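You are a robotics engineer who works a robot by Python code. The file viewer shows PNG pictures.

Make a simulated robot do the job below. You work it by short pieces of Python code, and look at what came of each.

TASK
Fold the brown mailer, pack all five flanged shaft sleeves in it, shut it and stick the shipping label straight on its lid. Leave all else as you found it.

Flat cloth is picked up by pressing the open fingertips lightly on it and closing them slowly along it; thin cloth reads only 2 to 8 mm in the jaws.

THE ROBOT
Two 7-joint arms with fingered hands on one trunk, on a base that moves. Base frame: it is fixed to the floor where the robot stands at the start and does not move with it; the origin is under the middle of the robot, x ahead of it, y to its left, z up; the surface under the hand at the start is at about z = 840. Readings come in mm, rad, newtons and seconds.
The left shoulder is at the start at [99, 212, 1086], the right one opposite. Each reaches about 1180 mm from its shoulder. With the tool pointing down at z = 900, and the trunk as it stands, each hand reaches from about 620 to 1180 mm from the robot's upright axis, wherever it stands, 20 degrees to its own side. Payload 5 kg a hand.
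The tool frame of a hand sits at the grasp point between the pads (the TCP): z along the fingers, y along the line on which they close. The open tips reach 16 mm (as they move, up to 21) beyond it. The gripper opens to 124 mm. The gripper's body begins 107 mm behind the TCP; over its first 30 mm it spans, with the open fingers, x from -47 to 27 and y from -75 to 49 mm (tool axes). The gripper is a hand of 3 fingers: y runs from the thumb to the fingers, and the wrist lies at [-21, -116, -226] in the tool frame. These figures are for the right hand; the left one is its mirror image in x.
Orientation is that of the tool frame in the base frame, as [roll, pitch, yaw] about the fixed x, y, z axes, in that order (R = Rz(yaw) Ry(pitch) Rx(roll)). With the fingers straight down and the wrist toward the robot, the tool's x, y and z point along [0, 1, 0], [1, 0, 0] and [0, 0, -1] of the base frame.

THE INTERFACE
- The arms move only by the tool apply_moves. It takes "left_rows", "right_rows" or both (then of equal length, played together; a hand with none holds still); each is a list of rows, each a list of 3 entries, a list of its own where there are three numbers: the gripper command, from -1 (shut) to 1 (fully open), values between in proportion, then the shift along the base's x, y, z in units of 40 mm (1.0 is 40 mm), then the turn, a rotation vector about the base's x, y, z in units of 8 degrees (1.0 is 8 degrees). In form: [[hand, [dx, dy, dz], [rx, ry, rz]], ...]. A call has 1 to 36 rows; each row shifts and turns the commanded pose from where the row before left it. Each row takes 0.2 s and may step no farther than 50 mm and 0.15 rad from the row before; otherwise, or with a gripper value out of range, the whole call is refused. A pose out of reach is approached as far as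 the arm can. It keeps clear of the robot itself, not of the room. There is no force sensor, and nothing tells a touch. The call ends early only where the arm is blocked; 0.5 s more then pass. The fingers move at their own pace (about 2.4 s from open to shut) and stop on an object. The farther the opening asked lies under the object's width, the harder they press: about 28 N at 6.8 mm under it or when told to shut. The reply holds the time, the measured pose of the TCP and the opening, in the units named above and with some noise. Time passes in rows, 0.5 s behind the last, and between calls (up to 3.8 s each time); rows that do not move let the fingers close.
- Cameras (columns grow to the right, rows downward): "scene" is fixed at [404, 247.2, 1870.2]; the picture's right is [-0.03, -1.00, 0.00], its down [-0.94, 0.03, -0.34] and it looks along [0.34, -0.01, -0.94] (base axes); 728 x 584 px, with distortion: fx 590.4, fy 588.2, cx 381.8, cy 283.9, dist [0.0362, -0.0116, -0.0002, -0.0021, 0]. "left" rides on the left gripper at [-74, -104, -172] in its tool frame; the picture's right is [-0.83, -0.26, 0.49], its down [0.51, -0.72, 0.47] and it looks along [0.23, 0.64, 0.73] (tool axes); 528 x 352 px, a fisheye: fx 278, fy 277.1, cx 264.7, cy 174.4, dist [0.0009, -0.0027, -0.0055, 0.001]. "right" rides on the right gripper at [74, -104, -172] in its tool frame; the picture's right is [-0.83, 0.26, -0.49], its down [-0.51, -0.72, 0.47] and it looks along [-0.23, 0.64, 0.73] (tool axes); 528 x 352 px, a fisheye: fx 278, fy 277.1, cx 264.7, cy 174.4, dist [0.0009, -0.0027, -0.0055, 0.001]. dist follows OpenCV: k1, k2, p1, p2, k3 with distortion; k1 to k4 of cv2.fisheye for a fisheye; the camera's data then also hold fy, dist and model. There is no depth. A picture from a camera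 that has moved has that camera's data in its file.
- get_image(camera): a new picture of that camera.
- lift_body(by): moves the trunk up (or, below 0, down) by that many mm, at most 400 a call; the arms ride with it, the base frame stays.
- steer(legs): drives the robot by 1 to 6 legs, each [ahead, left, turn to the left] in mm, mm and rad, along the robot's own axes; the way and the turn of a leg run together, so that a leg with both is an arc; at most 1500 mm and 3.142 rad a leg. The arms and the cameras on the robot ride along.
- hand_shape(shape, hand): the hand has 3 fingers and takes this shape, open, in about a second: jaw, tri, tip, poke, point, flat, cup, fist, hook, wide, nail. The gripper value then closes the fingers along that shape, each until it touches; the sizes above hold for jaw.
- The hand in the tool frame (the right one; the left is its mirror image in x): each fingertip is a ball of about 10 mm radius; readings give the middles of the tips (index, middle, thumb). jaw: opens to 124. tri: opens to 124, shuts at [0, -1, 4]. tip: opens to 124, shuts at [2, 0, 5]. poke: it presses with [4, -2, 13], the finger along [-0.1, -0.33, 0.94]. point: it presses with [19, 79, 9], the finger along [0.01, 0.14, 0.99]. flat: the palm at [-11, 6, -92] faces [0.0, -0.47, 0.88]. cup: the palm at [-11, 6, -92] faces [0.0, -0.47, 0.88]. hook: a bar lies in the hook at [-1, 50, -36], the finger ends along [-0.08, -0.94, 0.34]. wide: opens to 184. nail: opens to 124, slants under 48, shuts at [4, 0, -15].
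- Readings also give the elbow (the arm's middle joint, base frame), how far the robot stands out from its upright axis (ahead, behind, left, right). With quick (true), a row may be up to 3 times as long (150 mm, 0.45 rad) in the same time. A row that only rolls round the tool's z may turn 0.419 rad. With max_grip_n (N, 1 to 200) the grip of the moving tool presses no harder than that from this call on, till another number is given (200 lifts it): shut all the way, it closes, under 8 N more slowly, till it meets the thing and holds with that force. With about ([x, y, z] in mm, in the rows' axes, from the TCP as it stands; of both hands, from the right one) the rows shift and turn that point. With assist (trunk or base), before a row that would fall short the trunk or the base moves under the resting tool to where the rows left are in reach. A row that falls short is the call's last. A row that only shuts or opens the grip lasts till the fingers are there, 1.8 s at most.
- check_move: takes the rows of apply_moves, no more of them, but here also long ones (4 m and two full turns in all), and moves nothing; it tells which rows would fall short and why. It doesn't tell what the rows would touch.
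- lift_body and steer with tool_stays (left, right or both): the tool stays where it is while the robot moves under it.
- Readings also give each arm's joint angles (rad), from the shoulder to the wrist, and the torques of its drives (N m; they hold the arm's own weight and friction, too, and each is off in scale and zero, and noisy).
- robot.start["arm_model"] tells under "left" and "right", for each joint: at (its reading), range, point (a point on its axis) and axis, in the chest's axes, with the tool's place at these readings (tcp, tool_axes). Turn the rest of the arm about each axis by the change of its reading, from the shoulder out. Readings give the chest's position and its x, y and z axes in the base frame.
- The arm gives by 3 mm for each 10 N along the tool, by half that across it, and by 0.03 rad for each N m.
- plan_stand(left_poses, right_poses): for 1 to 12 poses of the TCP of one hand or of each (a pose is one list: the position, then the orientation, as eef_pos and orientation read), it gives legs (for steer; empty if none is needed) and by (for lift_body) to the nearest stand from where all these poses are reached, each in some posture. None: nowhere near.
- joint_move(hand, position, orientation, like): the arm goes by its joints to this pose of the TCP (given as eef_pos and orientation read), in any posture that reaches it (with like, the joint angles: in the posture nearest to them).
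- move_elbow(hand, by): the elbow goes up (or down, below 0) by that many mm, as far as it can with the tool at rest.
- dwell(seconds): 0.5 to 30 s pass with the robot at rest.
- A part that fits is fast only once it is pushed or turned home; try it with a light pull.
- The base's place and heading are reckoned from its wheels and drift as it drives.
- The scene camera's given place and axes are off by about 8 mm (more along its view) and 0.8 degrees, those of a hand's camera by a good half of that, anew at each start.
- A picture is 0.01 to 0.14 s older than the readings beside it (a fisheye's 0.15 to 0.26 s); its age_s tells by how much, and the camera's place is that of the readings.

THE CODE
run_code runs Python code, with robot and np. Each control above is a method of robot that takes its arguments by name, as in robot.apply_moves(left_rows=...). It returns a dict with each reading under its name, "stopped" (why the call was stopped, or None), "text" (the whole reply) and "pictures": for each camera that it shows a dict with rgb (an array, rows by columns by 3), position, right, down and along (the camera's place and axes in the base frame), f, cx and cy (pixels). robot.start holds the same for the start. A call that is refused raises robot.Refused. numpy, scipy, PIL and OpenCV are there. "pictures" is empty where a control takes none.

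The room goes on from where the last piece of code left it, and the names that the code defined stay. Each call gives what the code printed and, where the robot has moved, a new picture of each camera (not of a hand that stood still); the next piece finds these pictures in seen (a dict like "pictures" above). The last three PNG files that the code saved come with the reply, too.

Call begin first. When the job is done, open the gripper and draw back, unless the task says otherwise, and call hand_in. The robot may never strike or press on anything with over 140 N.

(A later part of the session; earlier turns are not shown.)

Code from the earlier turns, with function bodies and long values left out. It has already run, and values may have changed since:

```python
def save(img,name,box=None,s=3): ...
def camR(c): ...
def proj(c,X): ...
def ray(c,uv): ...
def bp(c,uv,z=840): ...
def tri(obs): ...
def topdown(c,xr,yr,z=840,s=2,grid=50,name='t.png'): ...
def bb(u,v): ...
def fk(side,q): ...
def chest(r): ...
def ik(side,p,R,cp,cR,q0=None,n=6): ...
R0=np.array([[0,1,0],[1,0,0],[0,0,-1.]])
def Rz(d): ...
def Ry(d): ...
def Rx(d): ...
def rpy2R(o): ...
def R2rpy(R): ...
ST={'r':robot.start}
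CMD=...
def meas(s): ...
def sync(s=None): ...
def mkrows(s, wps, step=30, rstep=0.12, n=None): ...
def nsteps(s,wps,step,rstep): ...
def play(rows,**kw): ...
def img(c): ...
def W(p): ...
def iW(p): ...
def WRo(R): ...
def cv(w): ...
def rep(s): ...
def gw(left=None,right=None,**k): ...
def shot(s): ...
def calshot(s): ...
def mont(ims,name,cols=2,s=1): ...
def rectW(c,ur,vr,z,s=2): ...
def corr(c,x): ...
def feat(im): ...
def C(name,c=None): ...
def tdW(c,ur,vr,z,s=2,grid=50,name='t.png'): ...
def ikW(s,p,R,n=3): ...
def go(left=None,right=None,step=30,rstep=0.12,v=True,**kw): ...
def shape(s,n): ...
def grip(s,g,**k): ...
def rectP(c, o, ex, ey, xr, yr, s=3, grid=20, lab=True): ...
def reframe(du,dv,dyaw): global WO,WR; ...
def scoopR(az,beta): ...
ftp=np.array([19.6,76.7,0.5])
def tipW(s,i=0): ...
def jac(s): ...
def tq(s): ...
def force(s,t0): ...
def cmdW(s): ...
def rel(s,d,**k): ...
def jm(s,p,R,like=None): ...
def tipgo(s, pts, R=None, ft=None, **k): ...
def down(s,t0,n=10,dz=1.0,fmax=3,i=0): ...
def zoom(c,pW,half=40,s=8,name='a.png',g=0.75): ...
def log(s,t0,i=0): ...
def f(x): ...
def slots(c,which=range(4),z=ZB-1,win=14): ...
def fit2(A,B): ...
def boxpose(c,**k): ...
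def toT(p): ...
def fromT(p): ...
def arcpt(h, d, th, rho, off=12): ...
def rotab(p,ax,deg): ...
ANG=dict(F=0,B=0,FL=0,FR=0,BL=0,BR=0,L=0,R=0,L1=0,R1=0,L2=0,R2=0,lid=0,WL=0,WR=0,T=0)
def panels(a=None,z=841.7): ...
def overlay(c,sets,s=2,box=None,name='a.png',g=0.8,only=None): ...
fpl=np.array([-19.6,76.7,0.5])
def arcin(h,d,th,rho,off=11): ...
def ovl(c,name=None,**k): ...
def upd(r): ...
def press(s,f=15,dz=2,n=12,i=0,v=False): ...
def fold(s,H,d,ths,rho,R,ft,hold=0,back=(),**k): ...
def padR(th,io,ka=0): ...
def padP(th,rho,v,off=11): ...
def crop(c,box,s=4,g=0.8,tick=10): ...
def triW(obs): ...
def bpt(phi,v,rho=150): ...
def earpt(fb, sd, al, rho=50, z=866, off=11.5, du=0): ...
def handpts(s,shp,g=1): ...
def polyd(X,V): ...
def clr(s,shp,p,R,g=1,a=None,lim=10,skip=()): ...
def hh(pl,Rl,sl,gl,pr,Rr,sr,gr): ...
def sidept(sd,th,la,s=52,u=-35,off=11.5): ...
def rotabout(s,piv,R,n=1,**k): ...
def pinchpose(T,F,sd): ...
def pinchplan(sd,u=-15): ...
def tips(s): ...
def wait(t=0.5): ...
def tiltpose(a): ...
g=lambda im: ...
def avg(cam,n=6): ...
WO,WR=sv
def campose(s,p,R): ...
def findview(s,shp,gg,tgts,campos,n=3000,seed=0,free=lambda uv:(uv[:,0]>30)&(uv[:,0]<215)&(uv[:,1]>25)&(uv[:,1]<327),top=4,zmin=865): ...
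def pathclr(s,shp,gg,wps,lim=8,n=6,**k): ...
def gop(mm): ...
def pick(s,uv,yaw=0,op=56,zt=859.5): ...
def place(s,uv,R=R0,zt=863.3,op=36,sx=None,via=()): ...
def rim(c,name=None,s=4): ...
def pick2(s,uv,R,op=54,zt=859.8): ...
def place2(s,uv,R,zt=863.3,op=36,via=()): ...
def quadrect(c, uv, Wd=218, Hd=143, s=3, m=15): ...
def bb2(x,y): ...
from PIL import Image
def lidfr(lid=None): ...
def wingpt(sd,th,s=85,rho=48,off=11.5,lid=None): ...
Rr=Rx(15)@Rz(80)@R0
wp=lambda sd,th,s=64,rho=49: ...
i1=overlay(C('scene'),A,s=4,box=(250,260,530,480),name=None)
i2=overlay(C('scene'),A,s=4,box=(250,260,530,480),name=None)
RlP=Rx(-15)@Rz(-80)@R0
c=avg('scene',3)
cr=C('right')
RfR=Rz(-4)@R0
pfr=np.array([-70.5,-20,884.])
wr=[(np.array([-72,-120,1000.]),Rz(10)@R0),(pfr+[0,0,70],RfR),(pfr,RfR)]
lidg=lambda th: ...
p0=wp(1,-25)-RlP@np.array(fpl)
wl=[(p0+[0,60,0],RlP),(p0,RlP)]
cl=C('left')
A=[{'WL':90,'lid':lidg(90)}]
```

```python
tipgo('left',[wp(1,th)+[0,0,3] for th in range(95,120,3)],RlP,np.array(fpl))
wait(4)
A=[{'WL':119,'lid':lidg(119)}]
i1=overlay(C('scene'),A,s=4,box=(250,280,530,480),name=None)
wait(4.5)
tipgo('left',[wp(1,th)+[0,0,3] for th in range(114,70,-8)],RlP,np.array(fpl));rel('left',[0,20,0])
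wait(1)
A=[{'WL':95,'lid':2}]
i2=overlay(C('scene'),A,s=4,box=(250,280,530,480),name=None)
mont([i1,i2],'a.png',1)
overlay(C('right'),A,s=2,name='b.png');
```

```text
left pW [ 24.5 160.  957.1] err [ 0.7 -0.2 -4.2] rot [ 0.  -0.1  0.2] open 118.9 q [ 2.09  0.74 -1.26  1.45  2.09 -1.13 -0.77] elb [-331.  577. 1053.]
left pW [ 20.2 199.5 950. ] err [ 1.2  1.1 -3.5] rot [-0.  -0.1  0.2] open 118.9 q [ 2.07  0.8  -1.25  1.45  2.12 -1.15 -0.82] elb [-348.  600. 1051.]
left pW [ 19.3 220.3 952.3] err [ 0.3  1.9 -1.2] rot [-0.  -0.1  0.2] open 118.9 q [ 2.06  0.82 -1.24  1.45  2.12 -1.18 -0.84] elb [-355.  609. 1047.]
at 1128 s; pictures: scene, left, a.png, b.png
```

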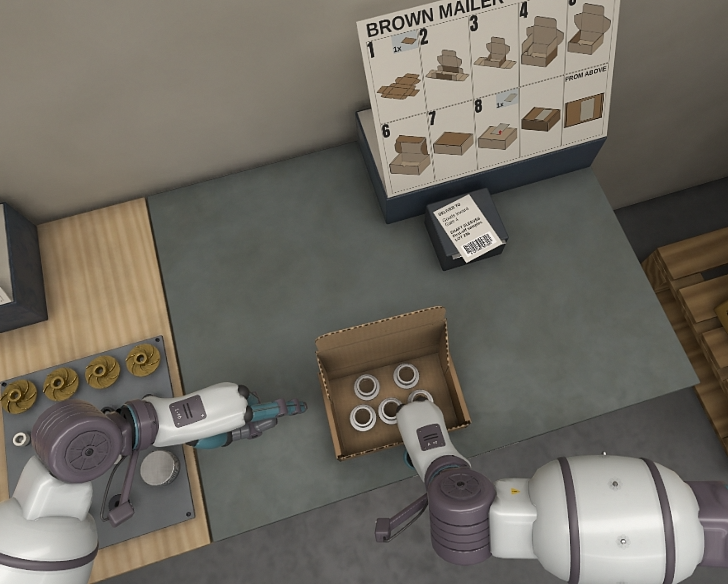

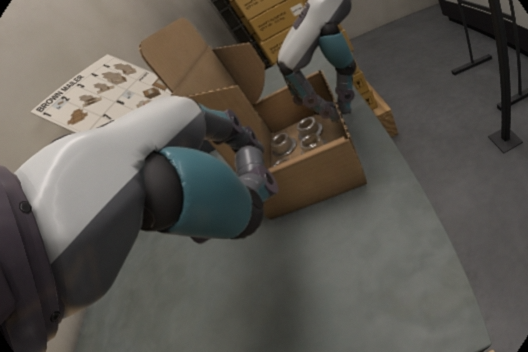

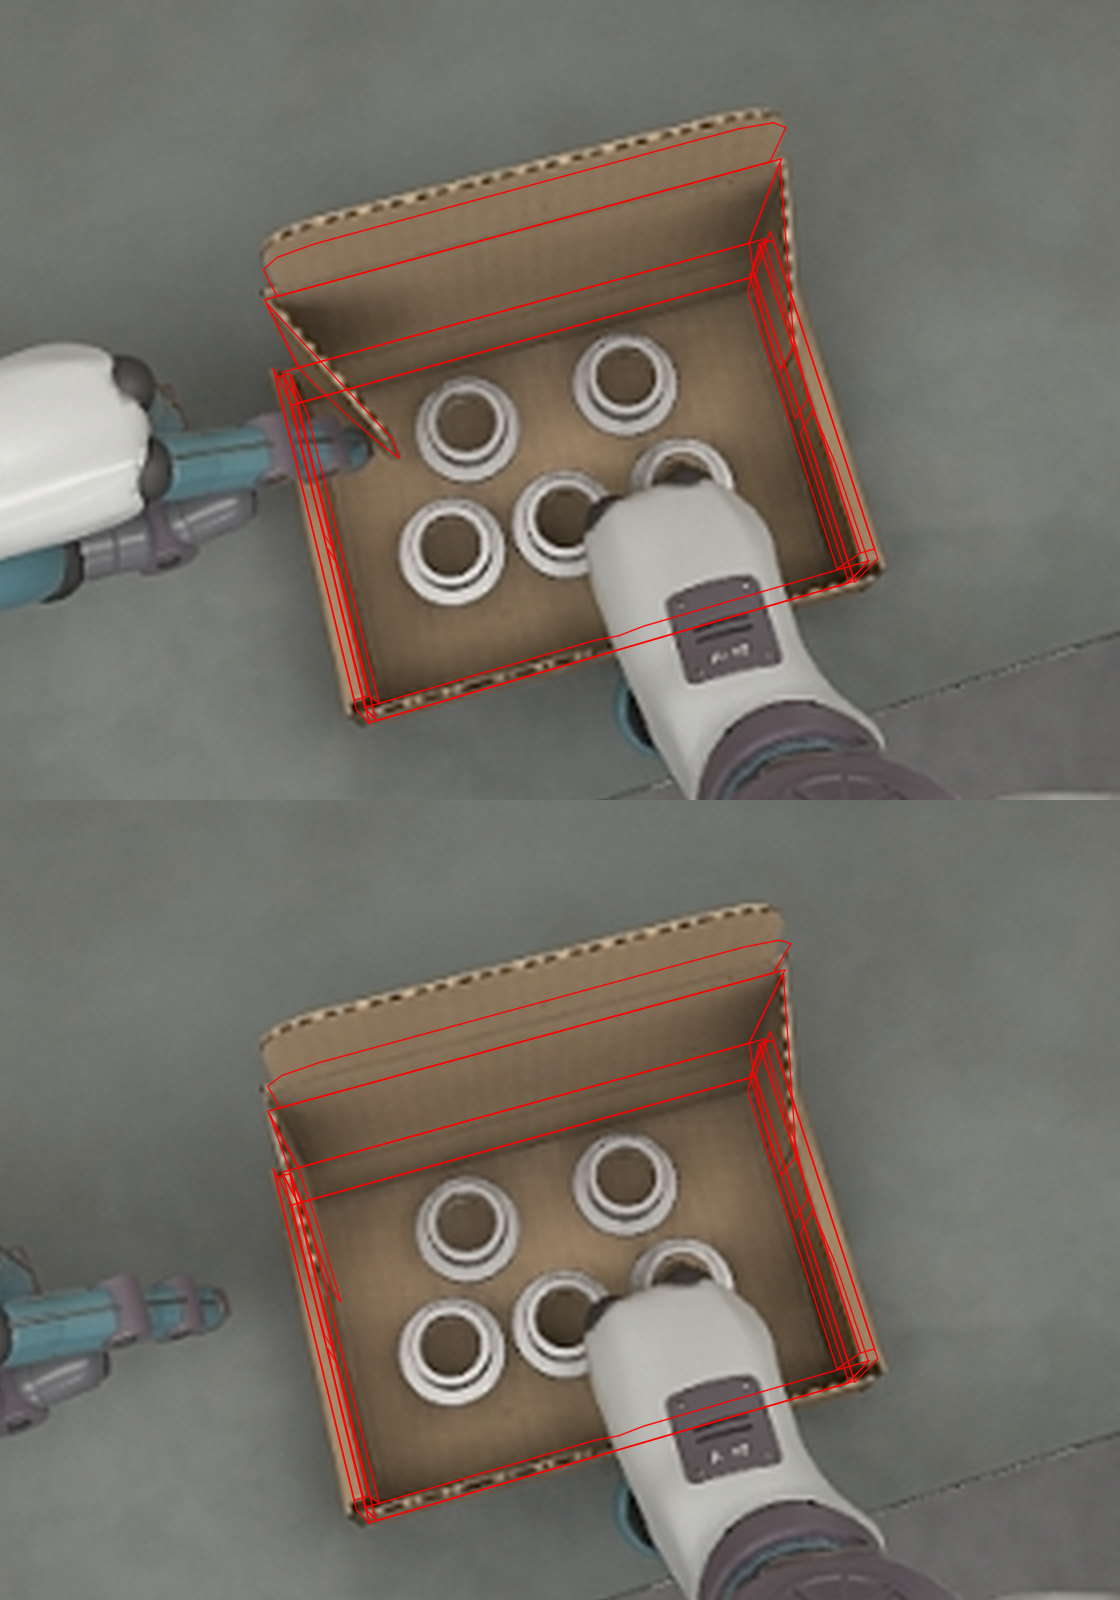

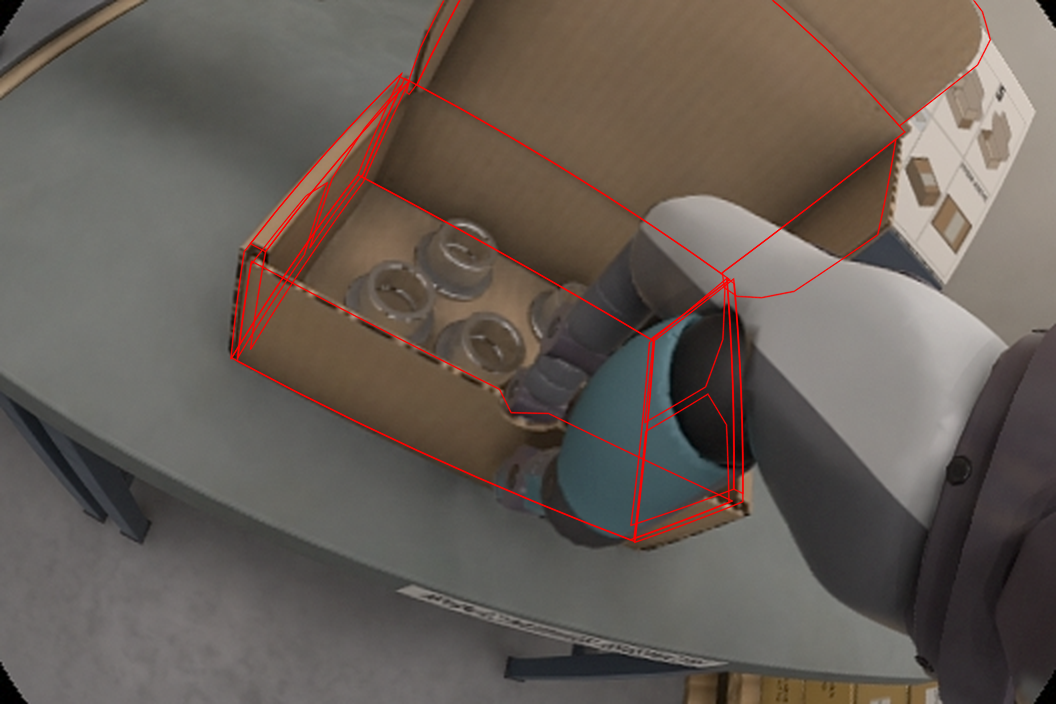

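```python
tipgo('left',[wp(1,th)+[0,0,3] for th in list(range(80,120,6))+[123]],RlP,np.array(fpl))
wait(4)
tipgo('left',[wp(1,th)+[0,0,3] for th in range(114,70,-8)],RlP,np.array(fpl));rel('left',[0,30,0])
wait(1)
ANG.update(lid=-1.5,T=0,WL=95)
overlay(avg('scene',3),[{}],s=5,box=(280,290,500,470),name='a.png')
overlay(C('right'),[{}],s=2,name='b.png');
```

```text
left pW [ 27.  156.7 957.4] err [ 1.3 -0.1 -4.6] rot [ 0.1 -0.   0.1] open 0.1 q [ 2.08  0.74 -1.25  1.44  2.08 -1.13 -0.77] elb [-329.  575. 1054.]
left pW [ 20.7 199.6 949.8] err [ 1.7  1.2 -3.7] rot [0.  0.1 0.2] open 119.3 q [ 2.06  0.8  -1.24  1.45  2.11 -1.16 -0.82] elb [-347.  599. 1047.]
left pW [ 20.7 228.2 950.3] err [ 1.7 -0.3 -3.2] rot [ 0.  -0.1  0.2] open 119.3 q [ 2.05  0.83 -1.23  1.44  2.13 -1.18 -0.86] elb [-358.  611. 1048.]
at 1137 s; pictures: scene, left, a.png, b.png
```

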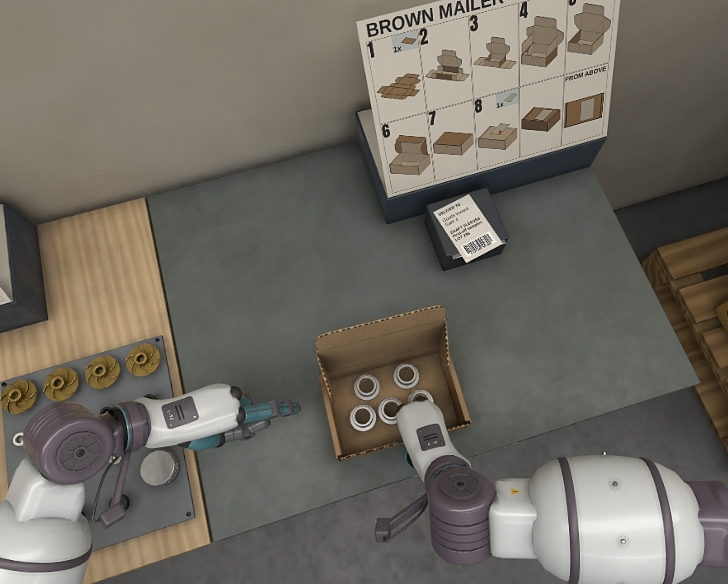

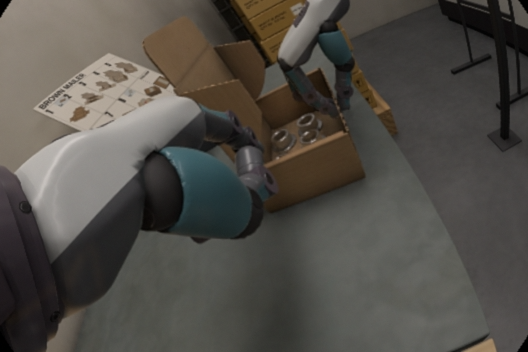

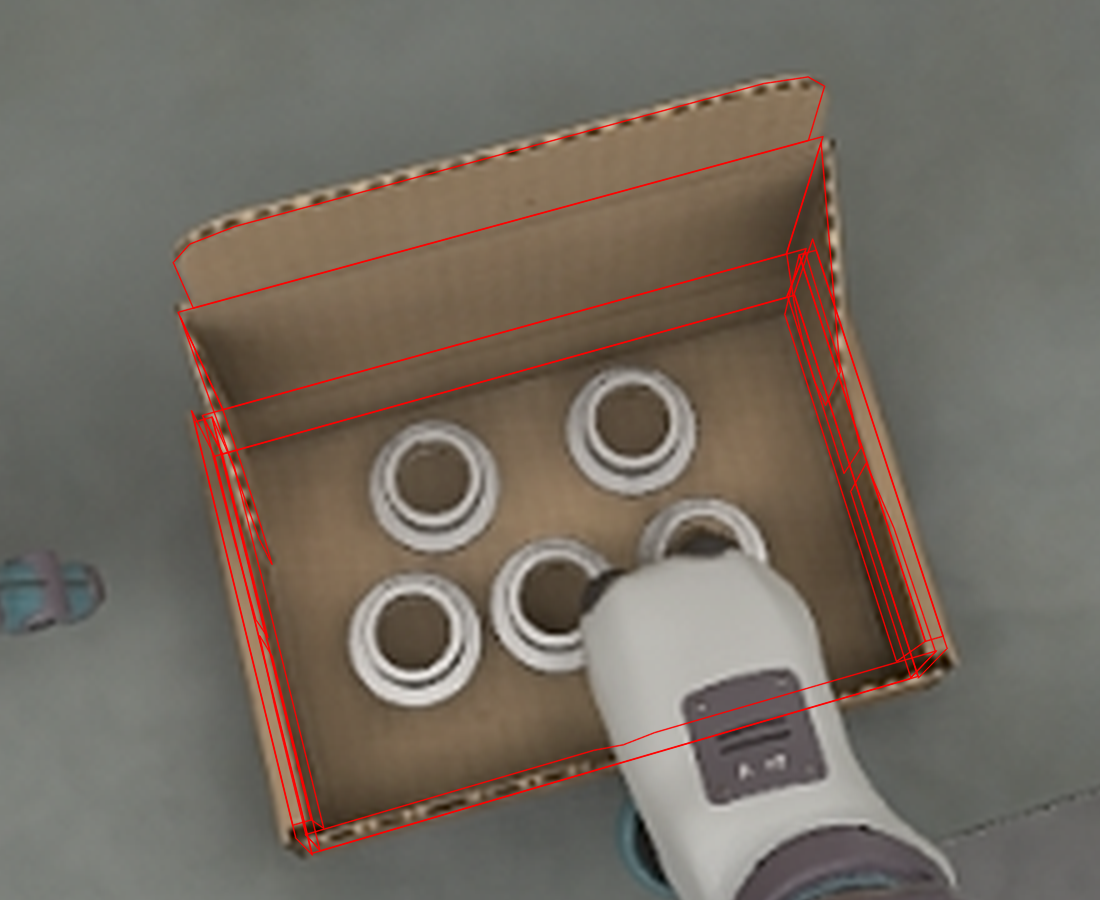

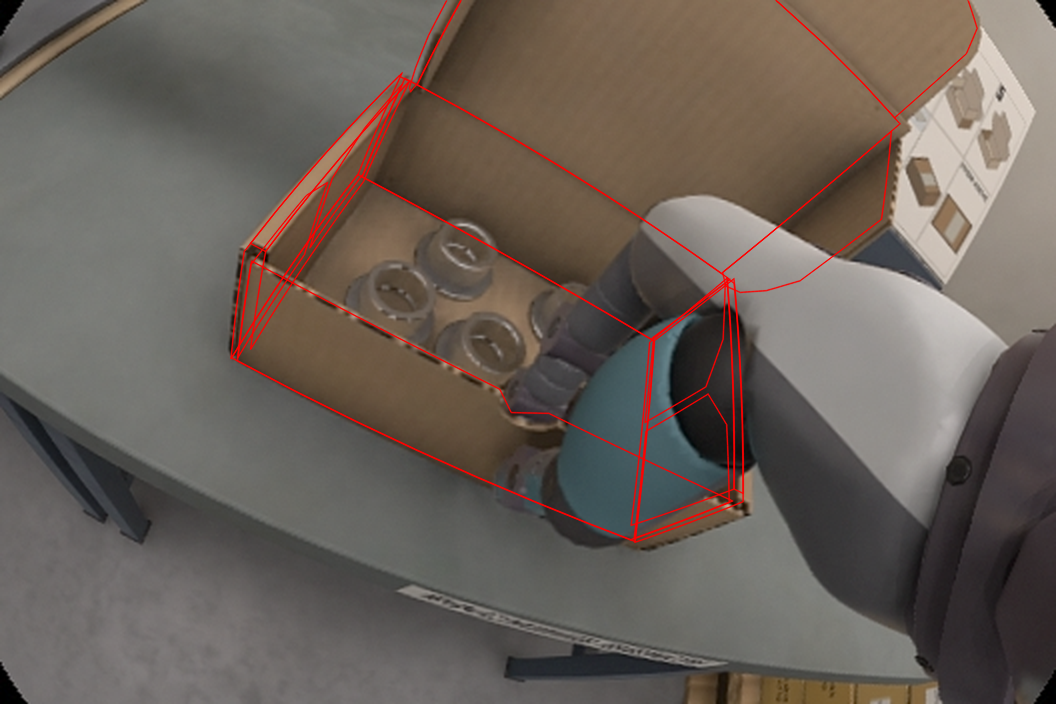

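```python
def tuckfr(lid,T):
    M=panels({'lid':lid,'T':T})[1]['T']
    return (M@np.array([277,0,841.7,1]))[:3],M[:3,0],M[:3,2]
def tpose(lid,T,pitch,e=47,v=-5,yaw=-4):
    h,a,n=tuckfr(lid,T);R=Ry(-pitch)@Rz(yaw)@R0
    return h+a*e+np.array([0,v,0])-R@np.array([0,0,4.5]),R
seq=[(-1.5,0,0),(5,2,10),(10,6,24),(9,15,32),(6,28,42),(3,42,52),(0,56,62),(-3,70,71),(-5,84,80),(-7,96,86),(-8,104,88)]
q0=None
for l,T,pt in seq:
    p,R=tpose(l,T,pt)
    P,N=handpts('right','jaw',-1);X=p+P[:,:3]@R.T
    print(l,T,pt,np.round(p),clr('right','jaw',p,R,-1,a={'lid':l,'T':T},lim=15,skip=('T',)),'minz',int((X[:,2]-P[:,3]).min()),ikW('right',p,R))
```

```text
-1.5 0 0 [  68.   -5. 1100.] {} minz 1085 (np.float64(0.0), array([ 2.43,  0.54, -1.4 ,  1.52,  1.2 , -1.54,  1.01]), array([[-299., -358., 1190.],
       [ -49.,  -18., 1326.]]))
5 2 10 [  45.   -5. 1099.] {} minz 1082 (np.float64(0.0), array([ 2.4 ,  0.61, -1.37,  1.73,  1.03, -1.51,  1.14]), array([[-313., -390., 1173.],
       [-109.,  -18., 1301.]]))
10 6 24 [  26.   -5. 1095.] {} minz 1076 (np.float64(0.0), array([ 2.36,  0.69, -1.4 ,  1.94,  0.77, -1.46,  1.3 ]), array([[-330., -421., 1155.],
       [-173.,  -18., 1253.]]))
9 15 32 [  21.   -5. 1093.] {} minz 1073 (np.float64(0.0), array([ 2.33,  0.72, -1.41,  2.03,  0.59, -1.45,  1.38]), array([[-336., -431., 1140.],
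       [-197.,  -18., 1222.]]))
6 28 42 [  20.   -5. 1089.] {} minz 1068 (np.float64(0.0), array([ 2.28,  0.74, -1.45,  2.11,  0.35, -1.44,  1.47]), array([[-340., -440., 1120.],
       [-217.,  -18., 1178.]]))
3 42 52 [  20.   -5. 1083.] {} minz 1062 (np.float64(0.0), array([ 2.11,  0.74, -1.36,  2.15,  0.06, -1.44,  1.46]), array([[-341., -441., 1060.],
       [-230.,  -18., 1130.]]))
0 56 62 [  21.   -5. 1076.] {} minz 1020 (np.float64(0.0), array([ 2.04,  0.75, -1.4 ,  2.17, -0.21, -1.42,  1.54]), array([[-346., -444., 1031.],
       [-233.,  -18., 1079.]]))
-3 70 71 [  24.   -5. 1067.] {} minz 972 (np.float64(0.0), array([ 2.02,  0.75, -1.5 ,  2.15, -0.45, -1.42,  1.66]), array([[-348., -445., 1023.],
       [-228.,  -18., 1030.]]))
-5 84 80 [  25.   -5. 1057.] {} minz 922 (np.float64(0.0), array([ 1.98,  0.74, -1.55,  2.1 , -0.69, -1.43,  1.76]), array([[-349., -441., 1003.],
       [-217.,  -18.,  981.]]))
-7 96 86 [  29.   -5. 1048.] {} minz 888 (np.float64(0.0), array([ 1.92,  0.73, -1.55,  2.04, -0.86, -1.43,  1.81]), array([[-350., -435.,  981.],
       [-204.,  -18.,  947.]]))
-8 104 88 [  32.   -5. 1042.] {} minz 874 (np.float64(0.0), array([ 1.83,  0.72, -1.47,  2.02, -0.94, -1.38,  1.81]), array([[-357., -431.,  950.],
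       [-197.,  -18.,  933.]]))
at 1137 s; pictures: none, as the robot has not moved
```

```python
rel('right',[0,0,9],v=False);grip('right',gop(40));wait(1.0)
rel('right',[0,0,70],v=False)
p,R=tpose(-1.5,0,0)
wr=[(np.array([-75,-15,1150.]),R),(p+[0,0,55],R),(p,R)]
print(pathclr('right','jaw',gop(40),wr,lim=15))
gw(right=[(p_,R_,gop(44)) for p_,R_ in wr[:2]])
c=avg('scene',2);cr=C('right');cl=C('left')
mont([overlay(cl,[{}],s=2,name=None),overlay(cr,[{}],s=2,name=None)],'b.png',1)
```

```text
{}
right pW [  66.6   -4.3 1155.2] err [-1.5  0.7  0. ] rot [0.1 0.1 0. ] open 42.0 q [ 2.59  0.52 -1.52  1.46  1.34 -1.5   1.  ] elb [-313. -351. 1251.]
at 1145 s; pictures: scene, right, b.png
```

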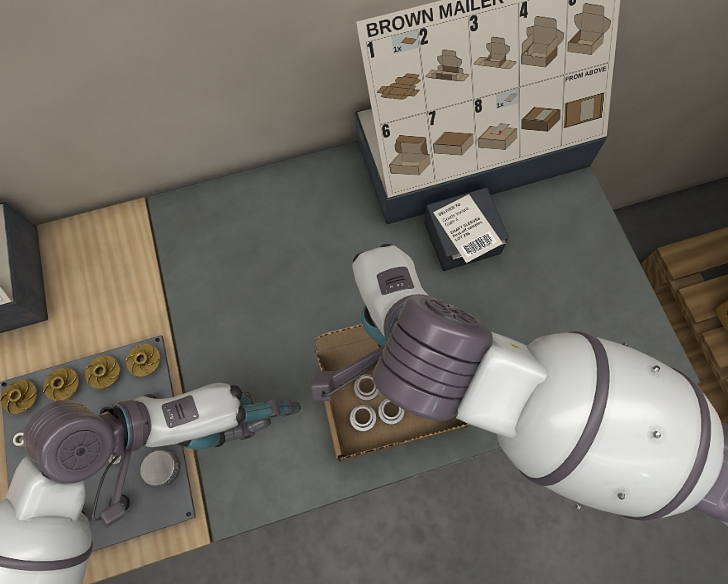

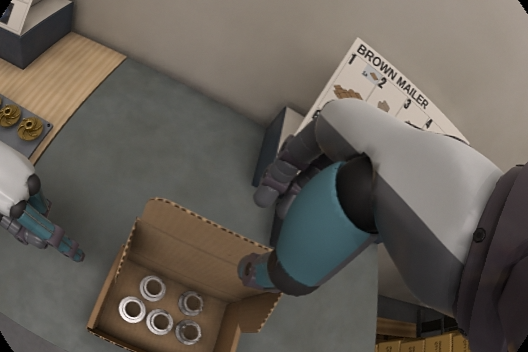

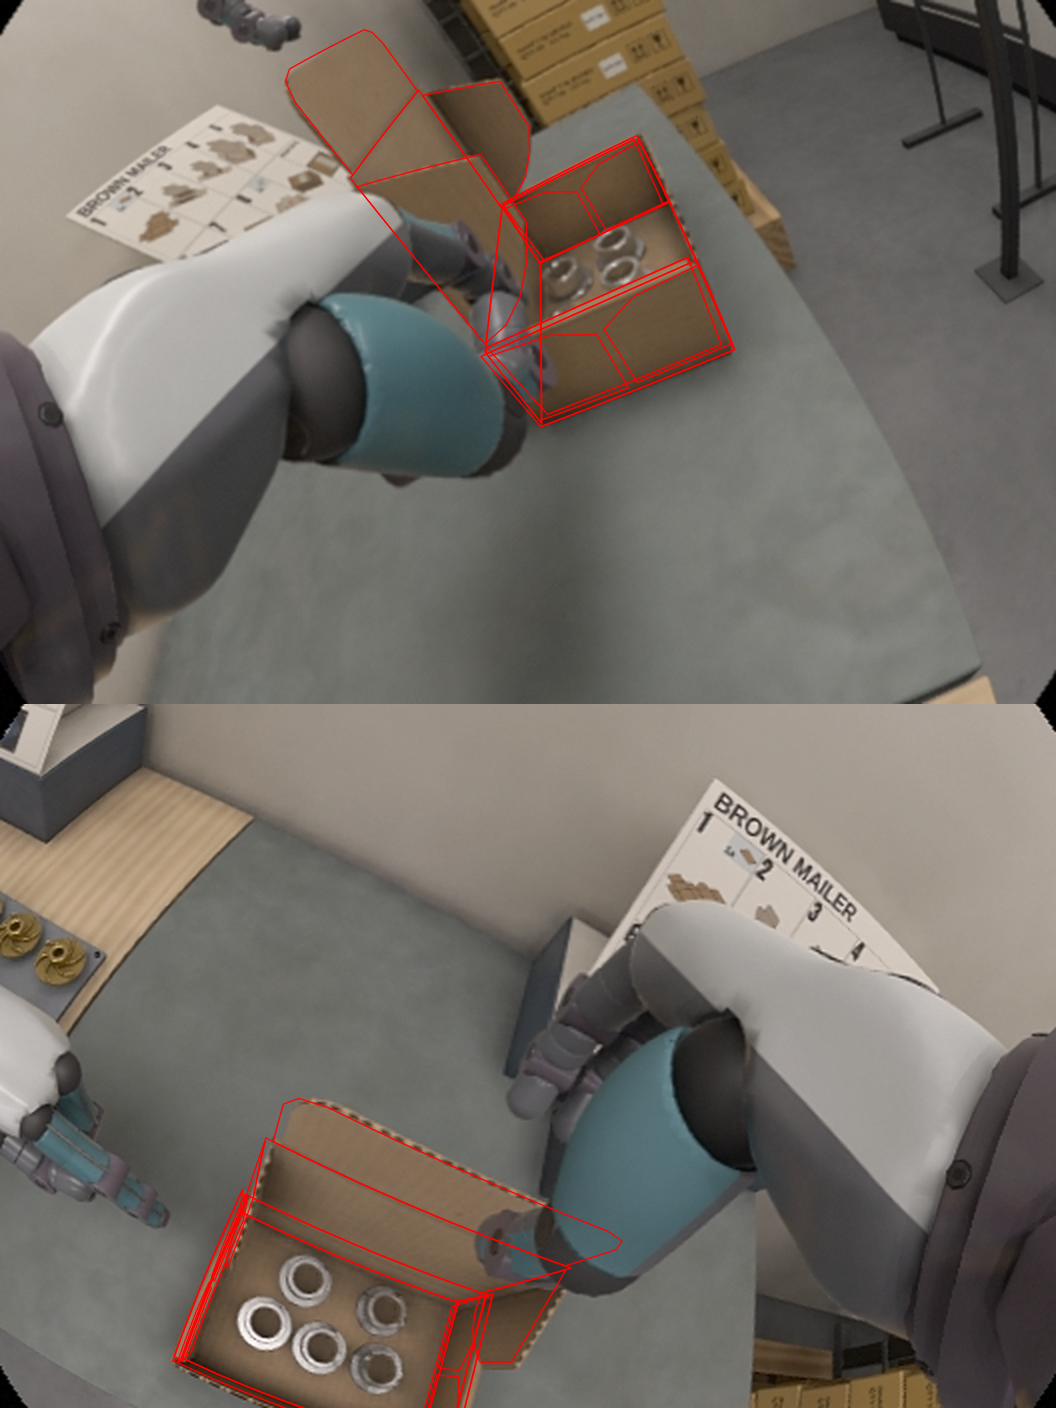

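```python
gw(right=[(p,R,gop(40))])
grip('right',gop(12),max_grip_n=20);wait(0.6);grip('right',-1,max_grip_n=20);wait(1.0);rep('right')
t0=tq('right')
def tseq(i0,i1,n=3):
    o=[]
    for i in range(i0,i1):
        for t in np.linspace(0,1,n+1)[1:]:
            o.append(tpose(*(np.array(seq[i])*(1-t)+np.array(seq[i+1])*t))+(None,))
    return o
gw(right=tseq(0,5,2))
A=[{'lid':3,'T':42}]
cr=C('right');cl=C('left')
mont([overlay(cl,A,s=2,name=None),overlay(cr,A,s=2,name=None)],'b.png',1)
```

```text
right pW [  68.9   -4.1 1098.8] err [ 0.9  0.9 -1.4] rot [ 0.1 -0.   0. ] open 39.2 q [ 2.52  0.55 -1.54  1.53  1.28 -1.45  1.05] elb [-307. -362. 1227.]
right pW [  68.3   -4.4 1098.1] err [ 0.3  0.6 -2.1] rot [ 0.1 -0.   0. ] open 1.8 q [ 2.54  0.55 -1.56  1.53  1.3  -1.44  1.05] elb [-310. -364. 1230.]
right pW [  16.8   -5.1 1086.1] err [-3.2 -0.1  2.7] rot [ 0.1 -0.1  0.1] open 2.1 q [ 2.42  0.75 -1.72  2.16  0.14 -1.42  1.71] elb [-350. -444. 1164.]
at 1154 s; pictures: scene, right, b.png
```

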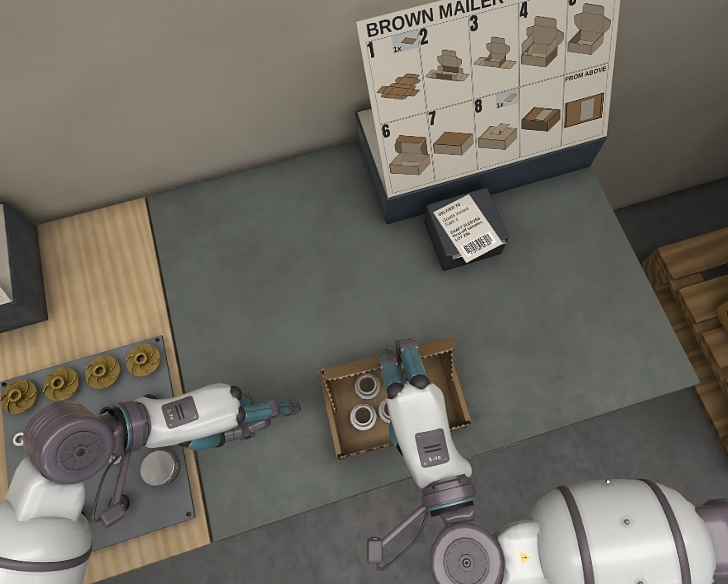

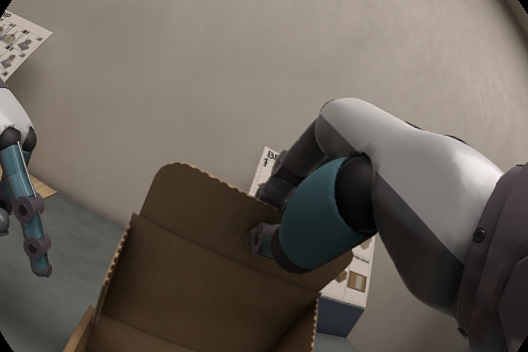

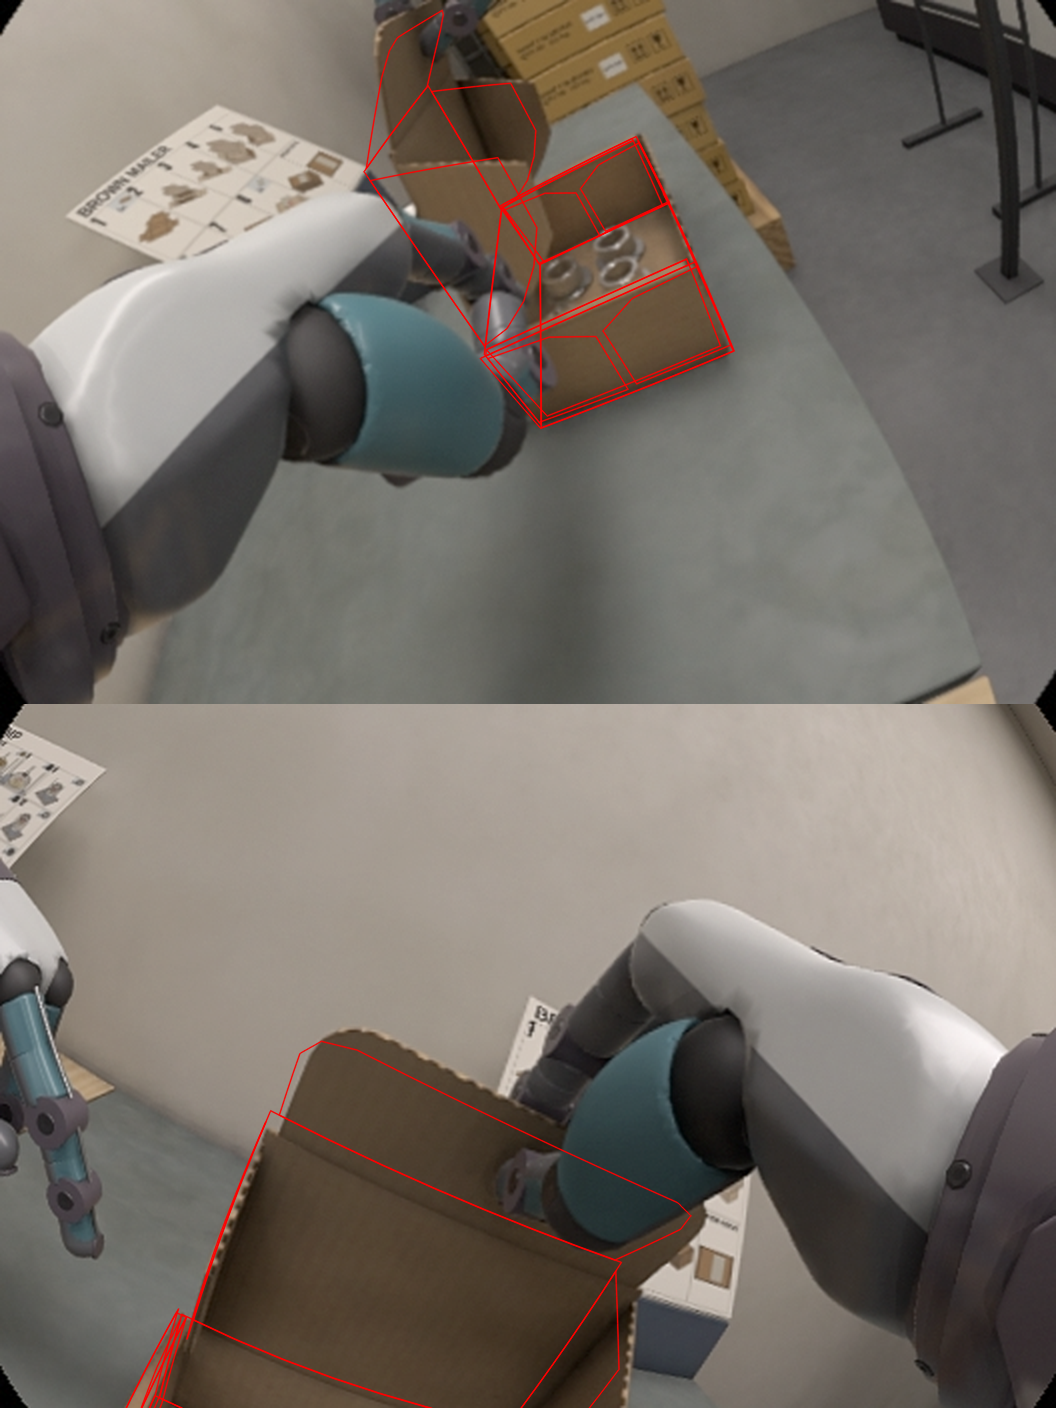

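```python
A=[{'lid':11,'T':12},{'lid':11,'T':20},{'lid':9,'T':27}]
mont([overlay(cl,A,s=4,box=(150,0,330,130),name=None,only=['lid','T','WL']),overlay(cr,A,s=3,box=(100,140,380,352),name=None,only=['lid','T'])],'b.png',1)
overlay(C('scene'),A,s=5,box=(280,300,500,470),name='a.png',only=['lid','T'])
print(np.round(force('right',t0),1),[np.round(tipW('right',i),1) for i in range(3)],ST['r']['right_fingertips'])
```

```text
Traceback (most recent call last):
  File "code123", line 3, in <module>
    mont([overlay(cl,A,s=4,box=(150,0,330,130),name=None,only=['lid','T','WL']),overlay(cr,A,s=3,box=(100,140,380,352),name=None,only=['lid','T'])],'b.png',1)
    ~~~~^^^^^^^^^^^^^^^^^^^^^^^^^^^^^^^^^^^^^^^^^^^^^^^^^^^^^^^^^^^^^^^^^^^^^^^^^^^^^^^^^^^^^^^^^^^^^^^^^^^^^^^^^^^^^^^^^^^^^^^^^^^^^^^^^^^^^^^^^^^^^^^^^^^^^^
  File "code7", line 30, in mont
    Image.fromarray(np.vstack([np.hstack(ims[i:i+cols]) for i in range(0,len(ims),cols)])).save(name)
                    ~~~~~~~~~^^^^^^^^^^^^^^^^^^^^^^^^^^^^^^^^^^^^^^^^^^^^^^^^^^^^^^^^^^^^
ValueError: all the input array dimensions except for the concatenation axis must match exactly, but along dimension 1, the array at index 0 has size 720 and the array at index 1 has size 840
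at 1154 s; pictures: none, as the robot has not moved
```

```python
overlay(cl,A,s=5,box=(150,0,330,130),name='b.png',only=['lid','T','WL']);overlay(cr,A,s=4,box=(100,140,380,352),name='c.png',only=['lid','T'])
overlay(C('scene'),A,s=5,box=(280,300,500,470),name='a.png',only=['lid','T'])
print(np.round(force('right',t0),1),[np.round(tipW('right',i),1) for i in range(3)],ST['r']['right_fingertips'])
```

```text
[ 0.4  1.  12. ] [array([  27.3,    2.1, 1092.6]), array([  27.2,  -20.9, 1090.5]), array([  13.2,   -4.3, 1078.1])] [[7.9, 11.1, 4.3], [-15.1, 10.9, 5.5], [0.2, -8.6, 2.1]]
at 1154 s; pictures: b.png, c.png, a.png
```

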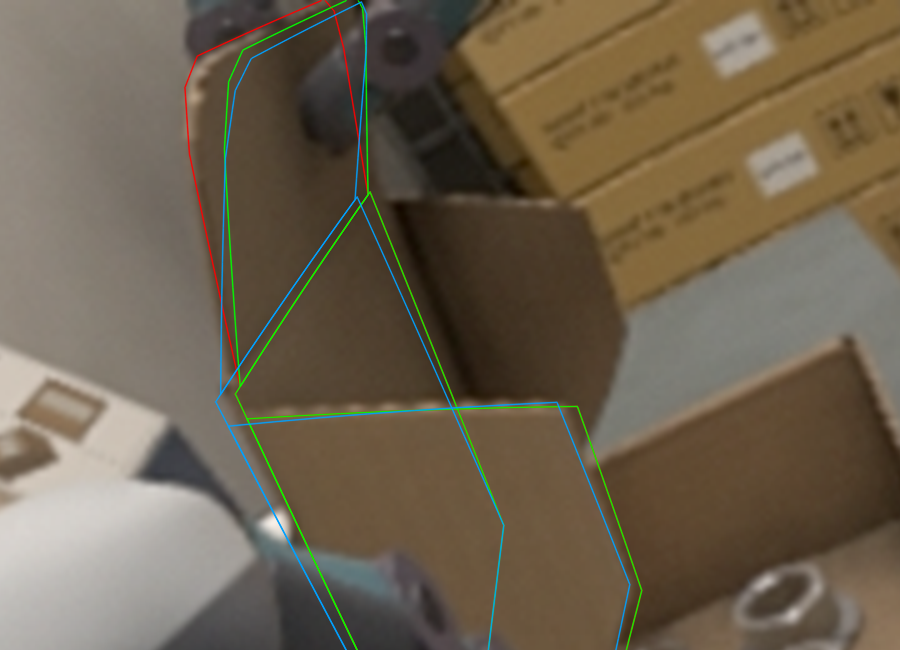

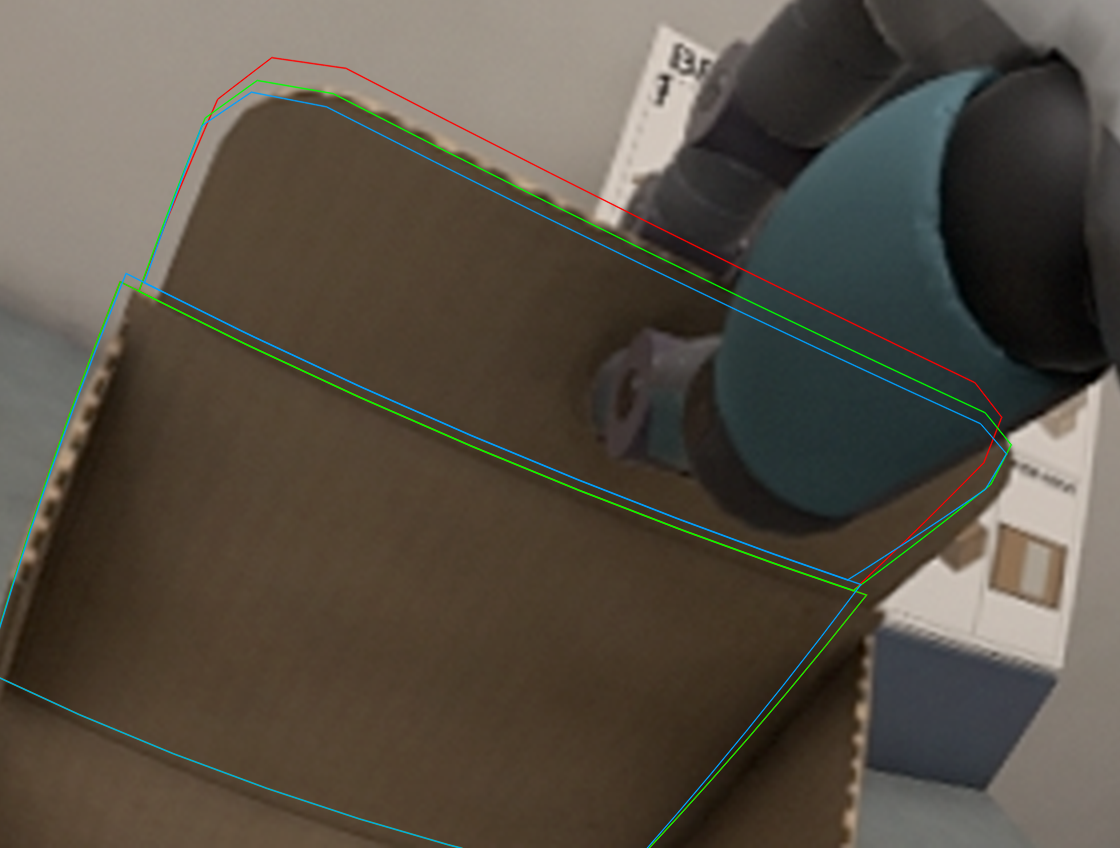

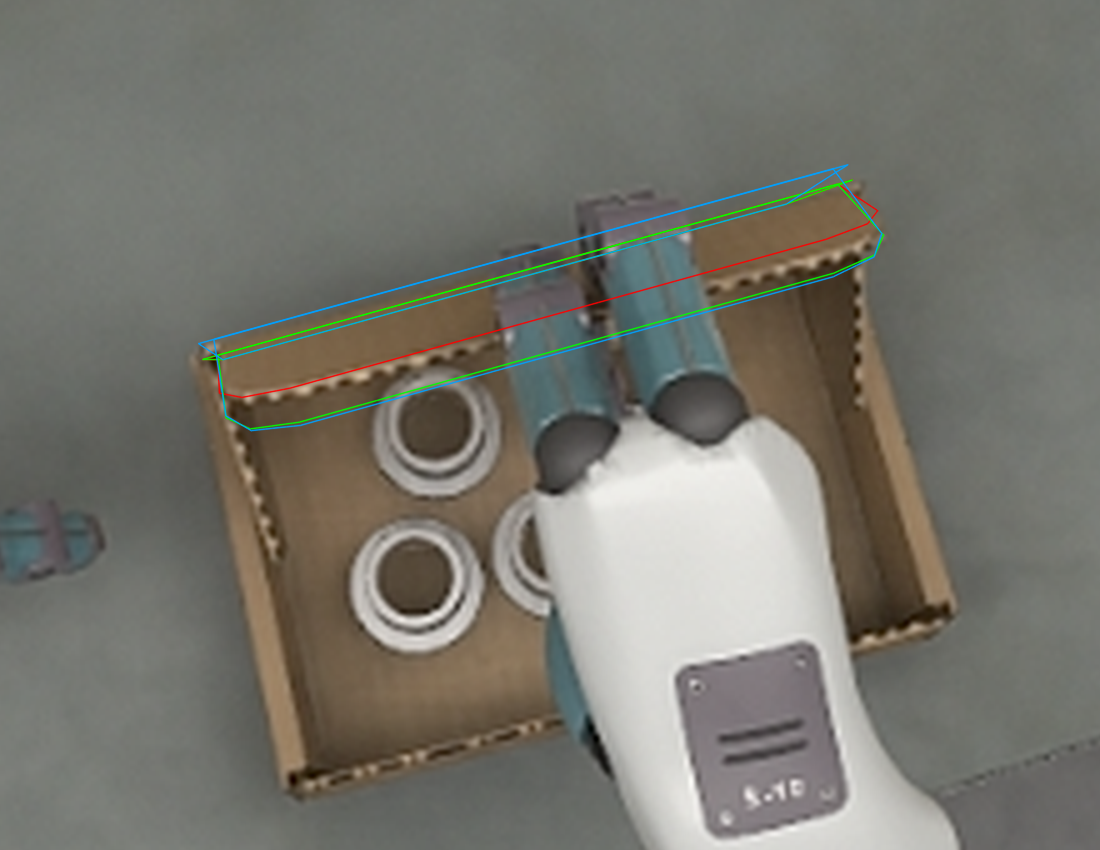

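```python
grip('right',-1,max_grip_n=28)
seq=[(8,25,52),(6,34,55),(3,46,60),(0,58,66),(-3,72,73)]
def tseq(seq,n=3,e=41):
    o=[]
    for i in range(len(seq)-1):
        for t in np.linspace(0,1,n+1)[1:]:
            o.append(tpose(*(np.array(seq[i])*(1-t)+np.array(seq[i+1])*t),e=e)+(None,))
    return o
print(np.round(tseq(seq)[0][0],1),np.round(cmdW('right'),1))
gw(right=tseq(seq,2))
A=[{'lid':-3,'T':72}]
cr=C('right');cl=C('left')
mont([overlay(cl,A,s=2,name=None),overlay(cr,A,s=2,name=None)],'b.png',1)
```

```text
[  19.5   -5.  1082.6] [  20.    -5.  1083.4]
right pW [  25.4   -4.8 1068.8] err [-3.2  0.2  5.2] rot [-0.3 -0.7  0.1] open 0.8 q [ 2.3   0.73 -1.84  2.14 -0.43 -1.52  1.88] elb [-334. -440. 1114.]
at 1157 s; pictures: scene, right, b.png
```

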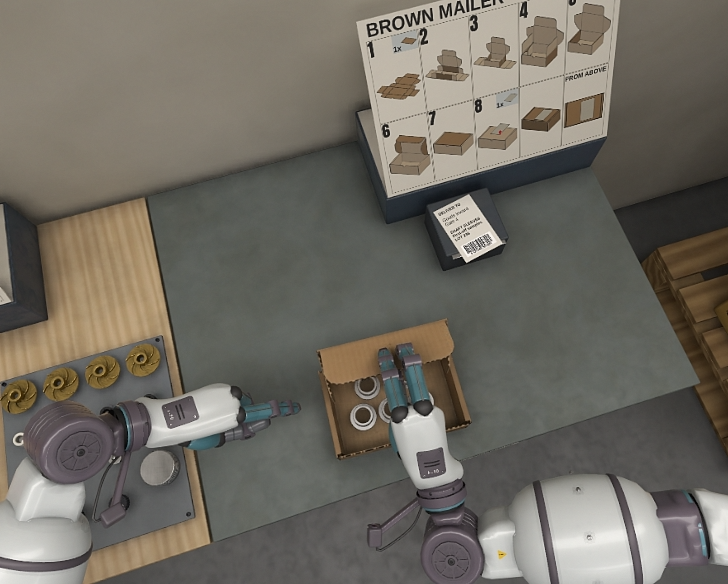

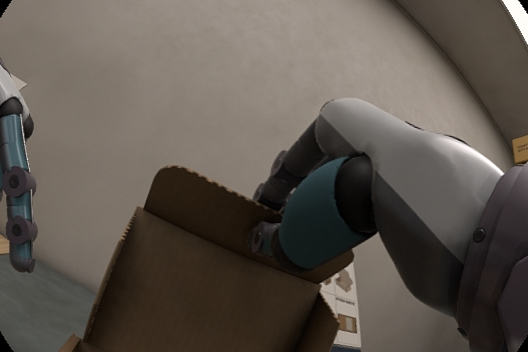

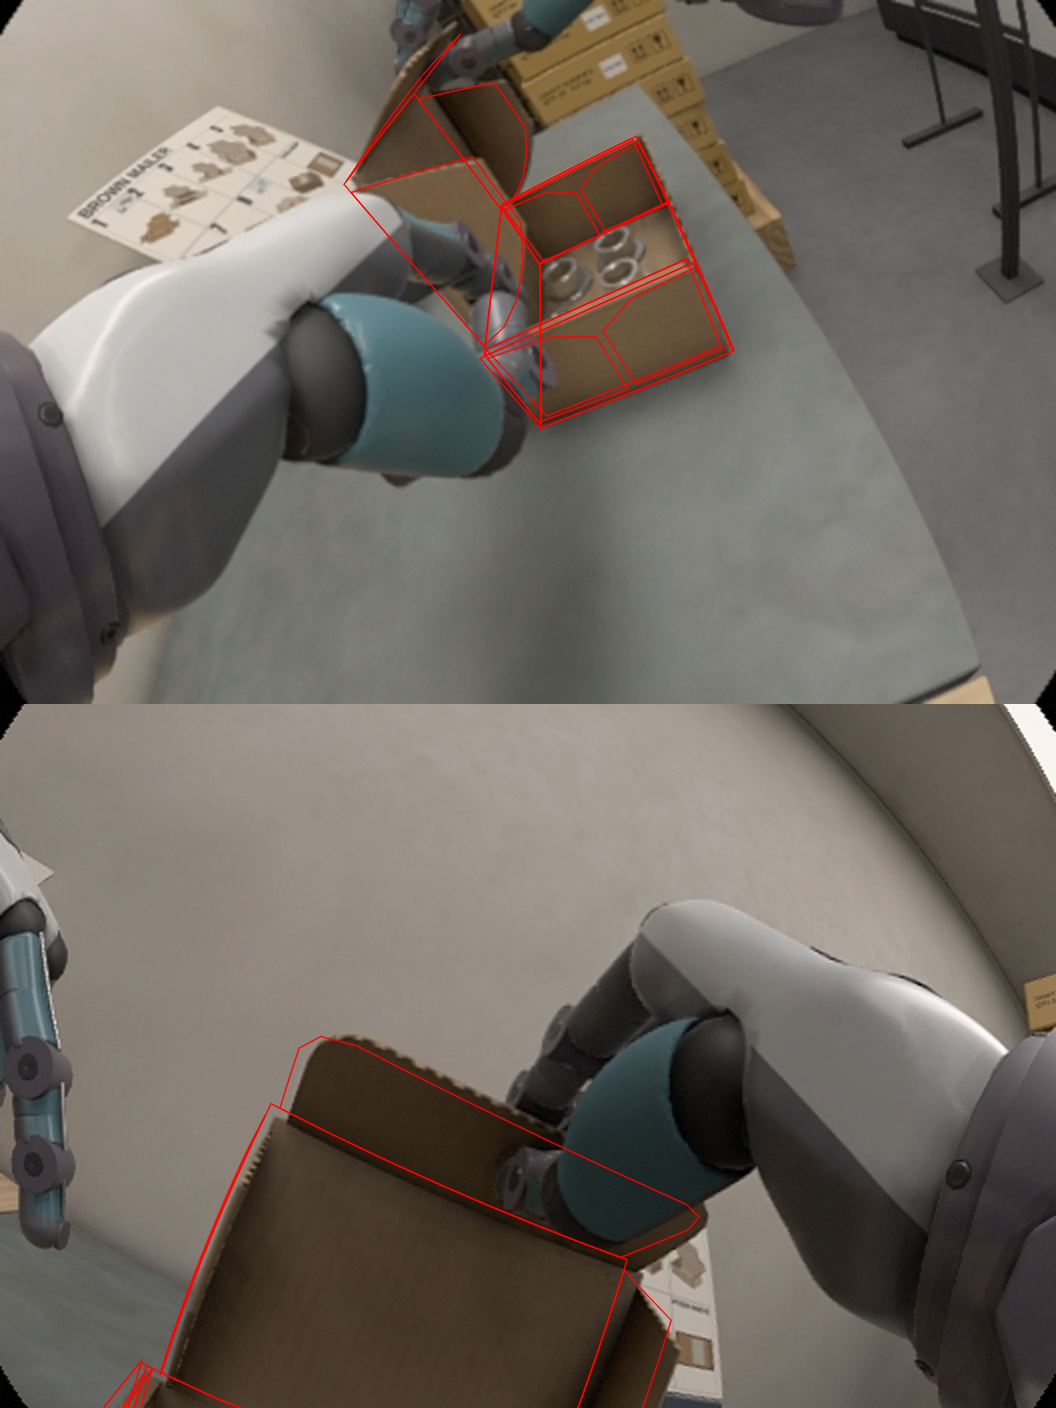

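```python
seq=[(-3,72,73),(-5,86,81),(-6,100,87),(-7,113,90)]
gw(right=tseq(seq,2))
wait(0.5)
cr=C('right');cl=C('left')
A=[{'lid':-5,'T':103}]
i1=overlay(cl,A,s=2,name=None)
gw(right=tseq([(-7,113,90),(-4,90,82),(-1,68,70)],2))
grip('right',gop(50));wait(1.2)
A=[{'lid':-1,'T':68}]
cl=C('left');cr=C('right')
mont([i1,overlay(cl,A,s=2,name=None),overlay(cr,A,s=2,name=None)],'b.png',1)
```

```text
right pW [  34.3   -6.2 1040.8] err [-2.9 -1.2  5.1] rot [-0.2 -0.6  0. ] open 0.5 q [ 2.18  0.67 -1.93  1.99 -0.84 -1.63  2.03] elb [-319. -416. 1069.]
right pW [  24.2   -4.2 1065.3] err [-0.3  0.8  0.1] rot [-0.2 -0.1 -0.1] open 0.6 q [ 2.31  0.74 -1.82  2.15 -0.35 -1.51  1.86] elb [-339. -437. 1118.]
at 1164 s; pictures: scene, right
```

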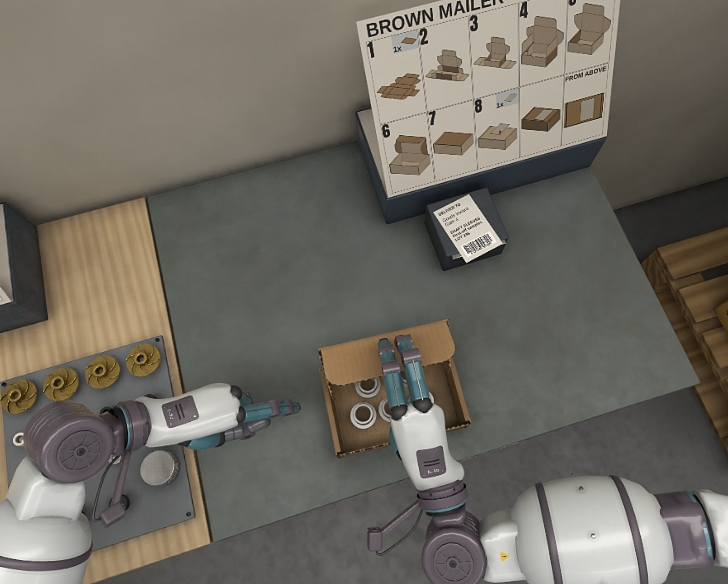

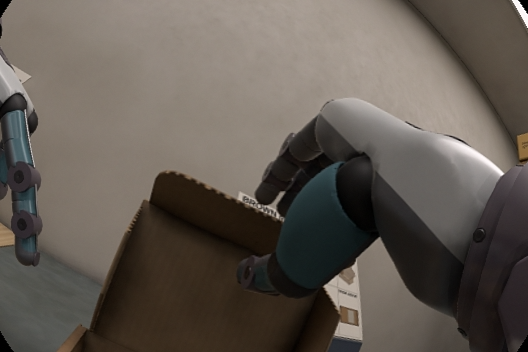

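```python
Image.fromarray(i1).save('c.png')
Rc=WR.T@CMD['right']['R']
rel('right',-Rc[:,2]*70,v=False)
gw(right=[(np.array([-130,-120,1060.]),Ry(-40)@Rz(10)@R0,None)])
wait(0.5)
A=[{'lid':0,'T':60},{'lid':0,'T':70}]
c=avg('scene',3)
overlay(c,A,s=5,box=(280,290,500,470),name='a.png')
cl=C('left');cr=C('right')
mont([overlay(cl,A,s=2,name=None),overlay(cr,A,s=2,name=None)],'b.png',1)
```

```text
right pW [-130.8 -119.7 1060.4] err [-0.8  0.3  0.4] rot [-0.2 -0.   0.1] open 47.8 q [ 2.56  1.2  -1.75  2.5   0.45 -1.18  1.37] elb [-519. -575. 1161.]
at 1168 s; pictures: scene, right, c.png, a.png, b.png
```

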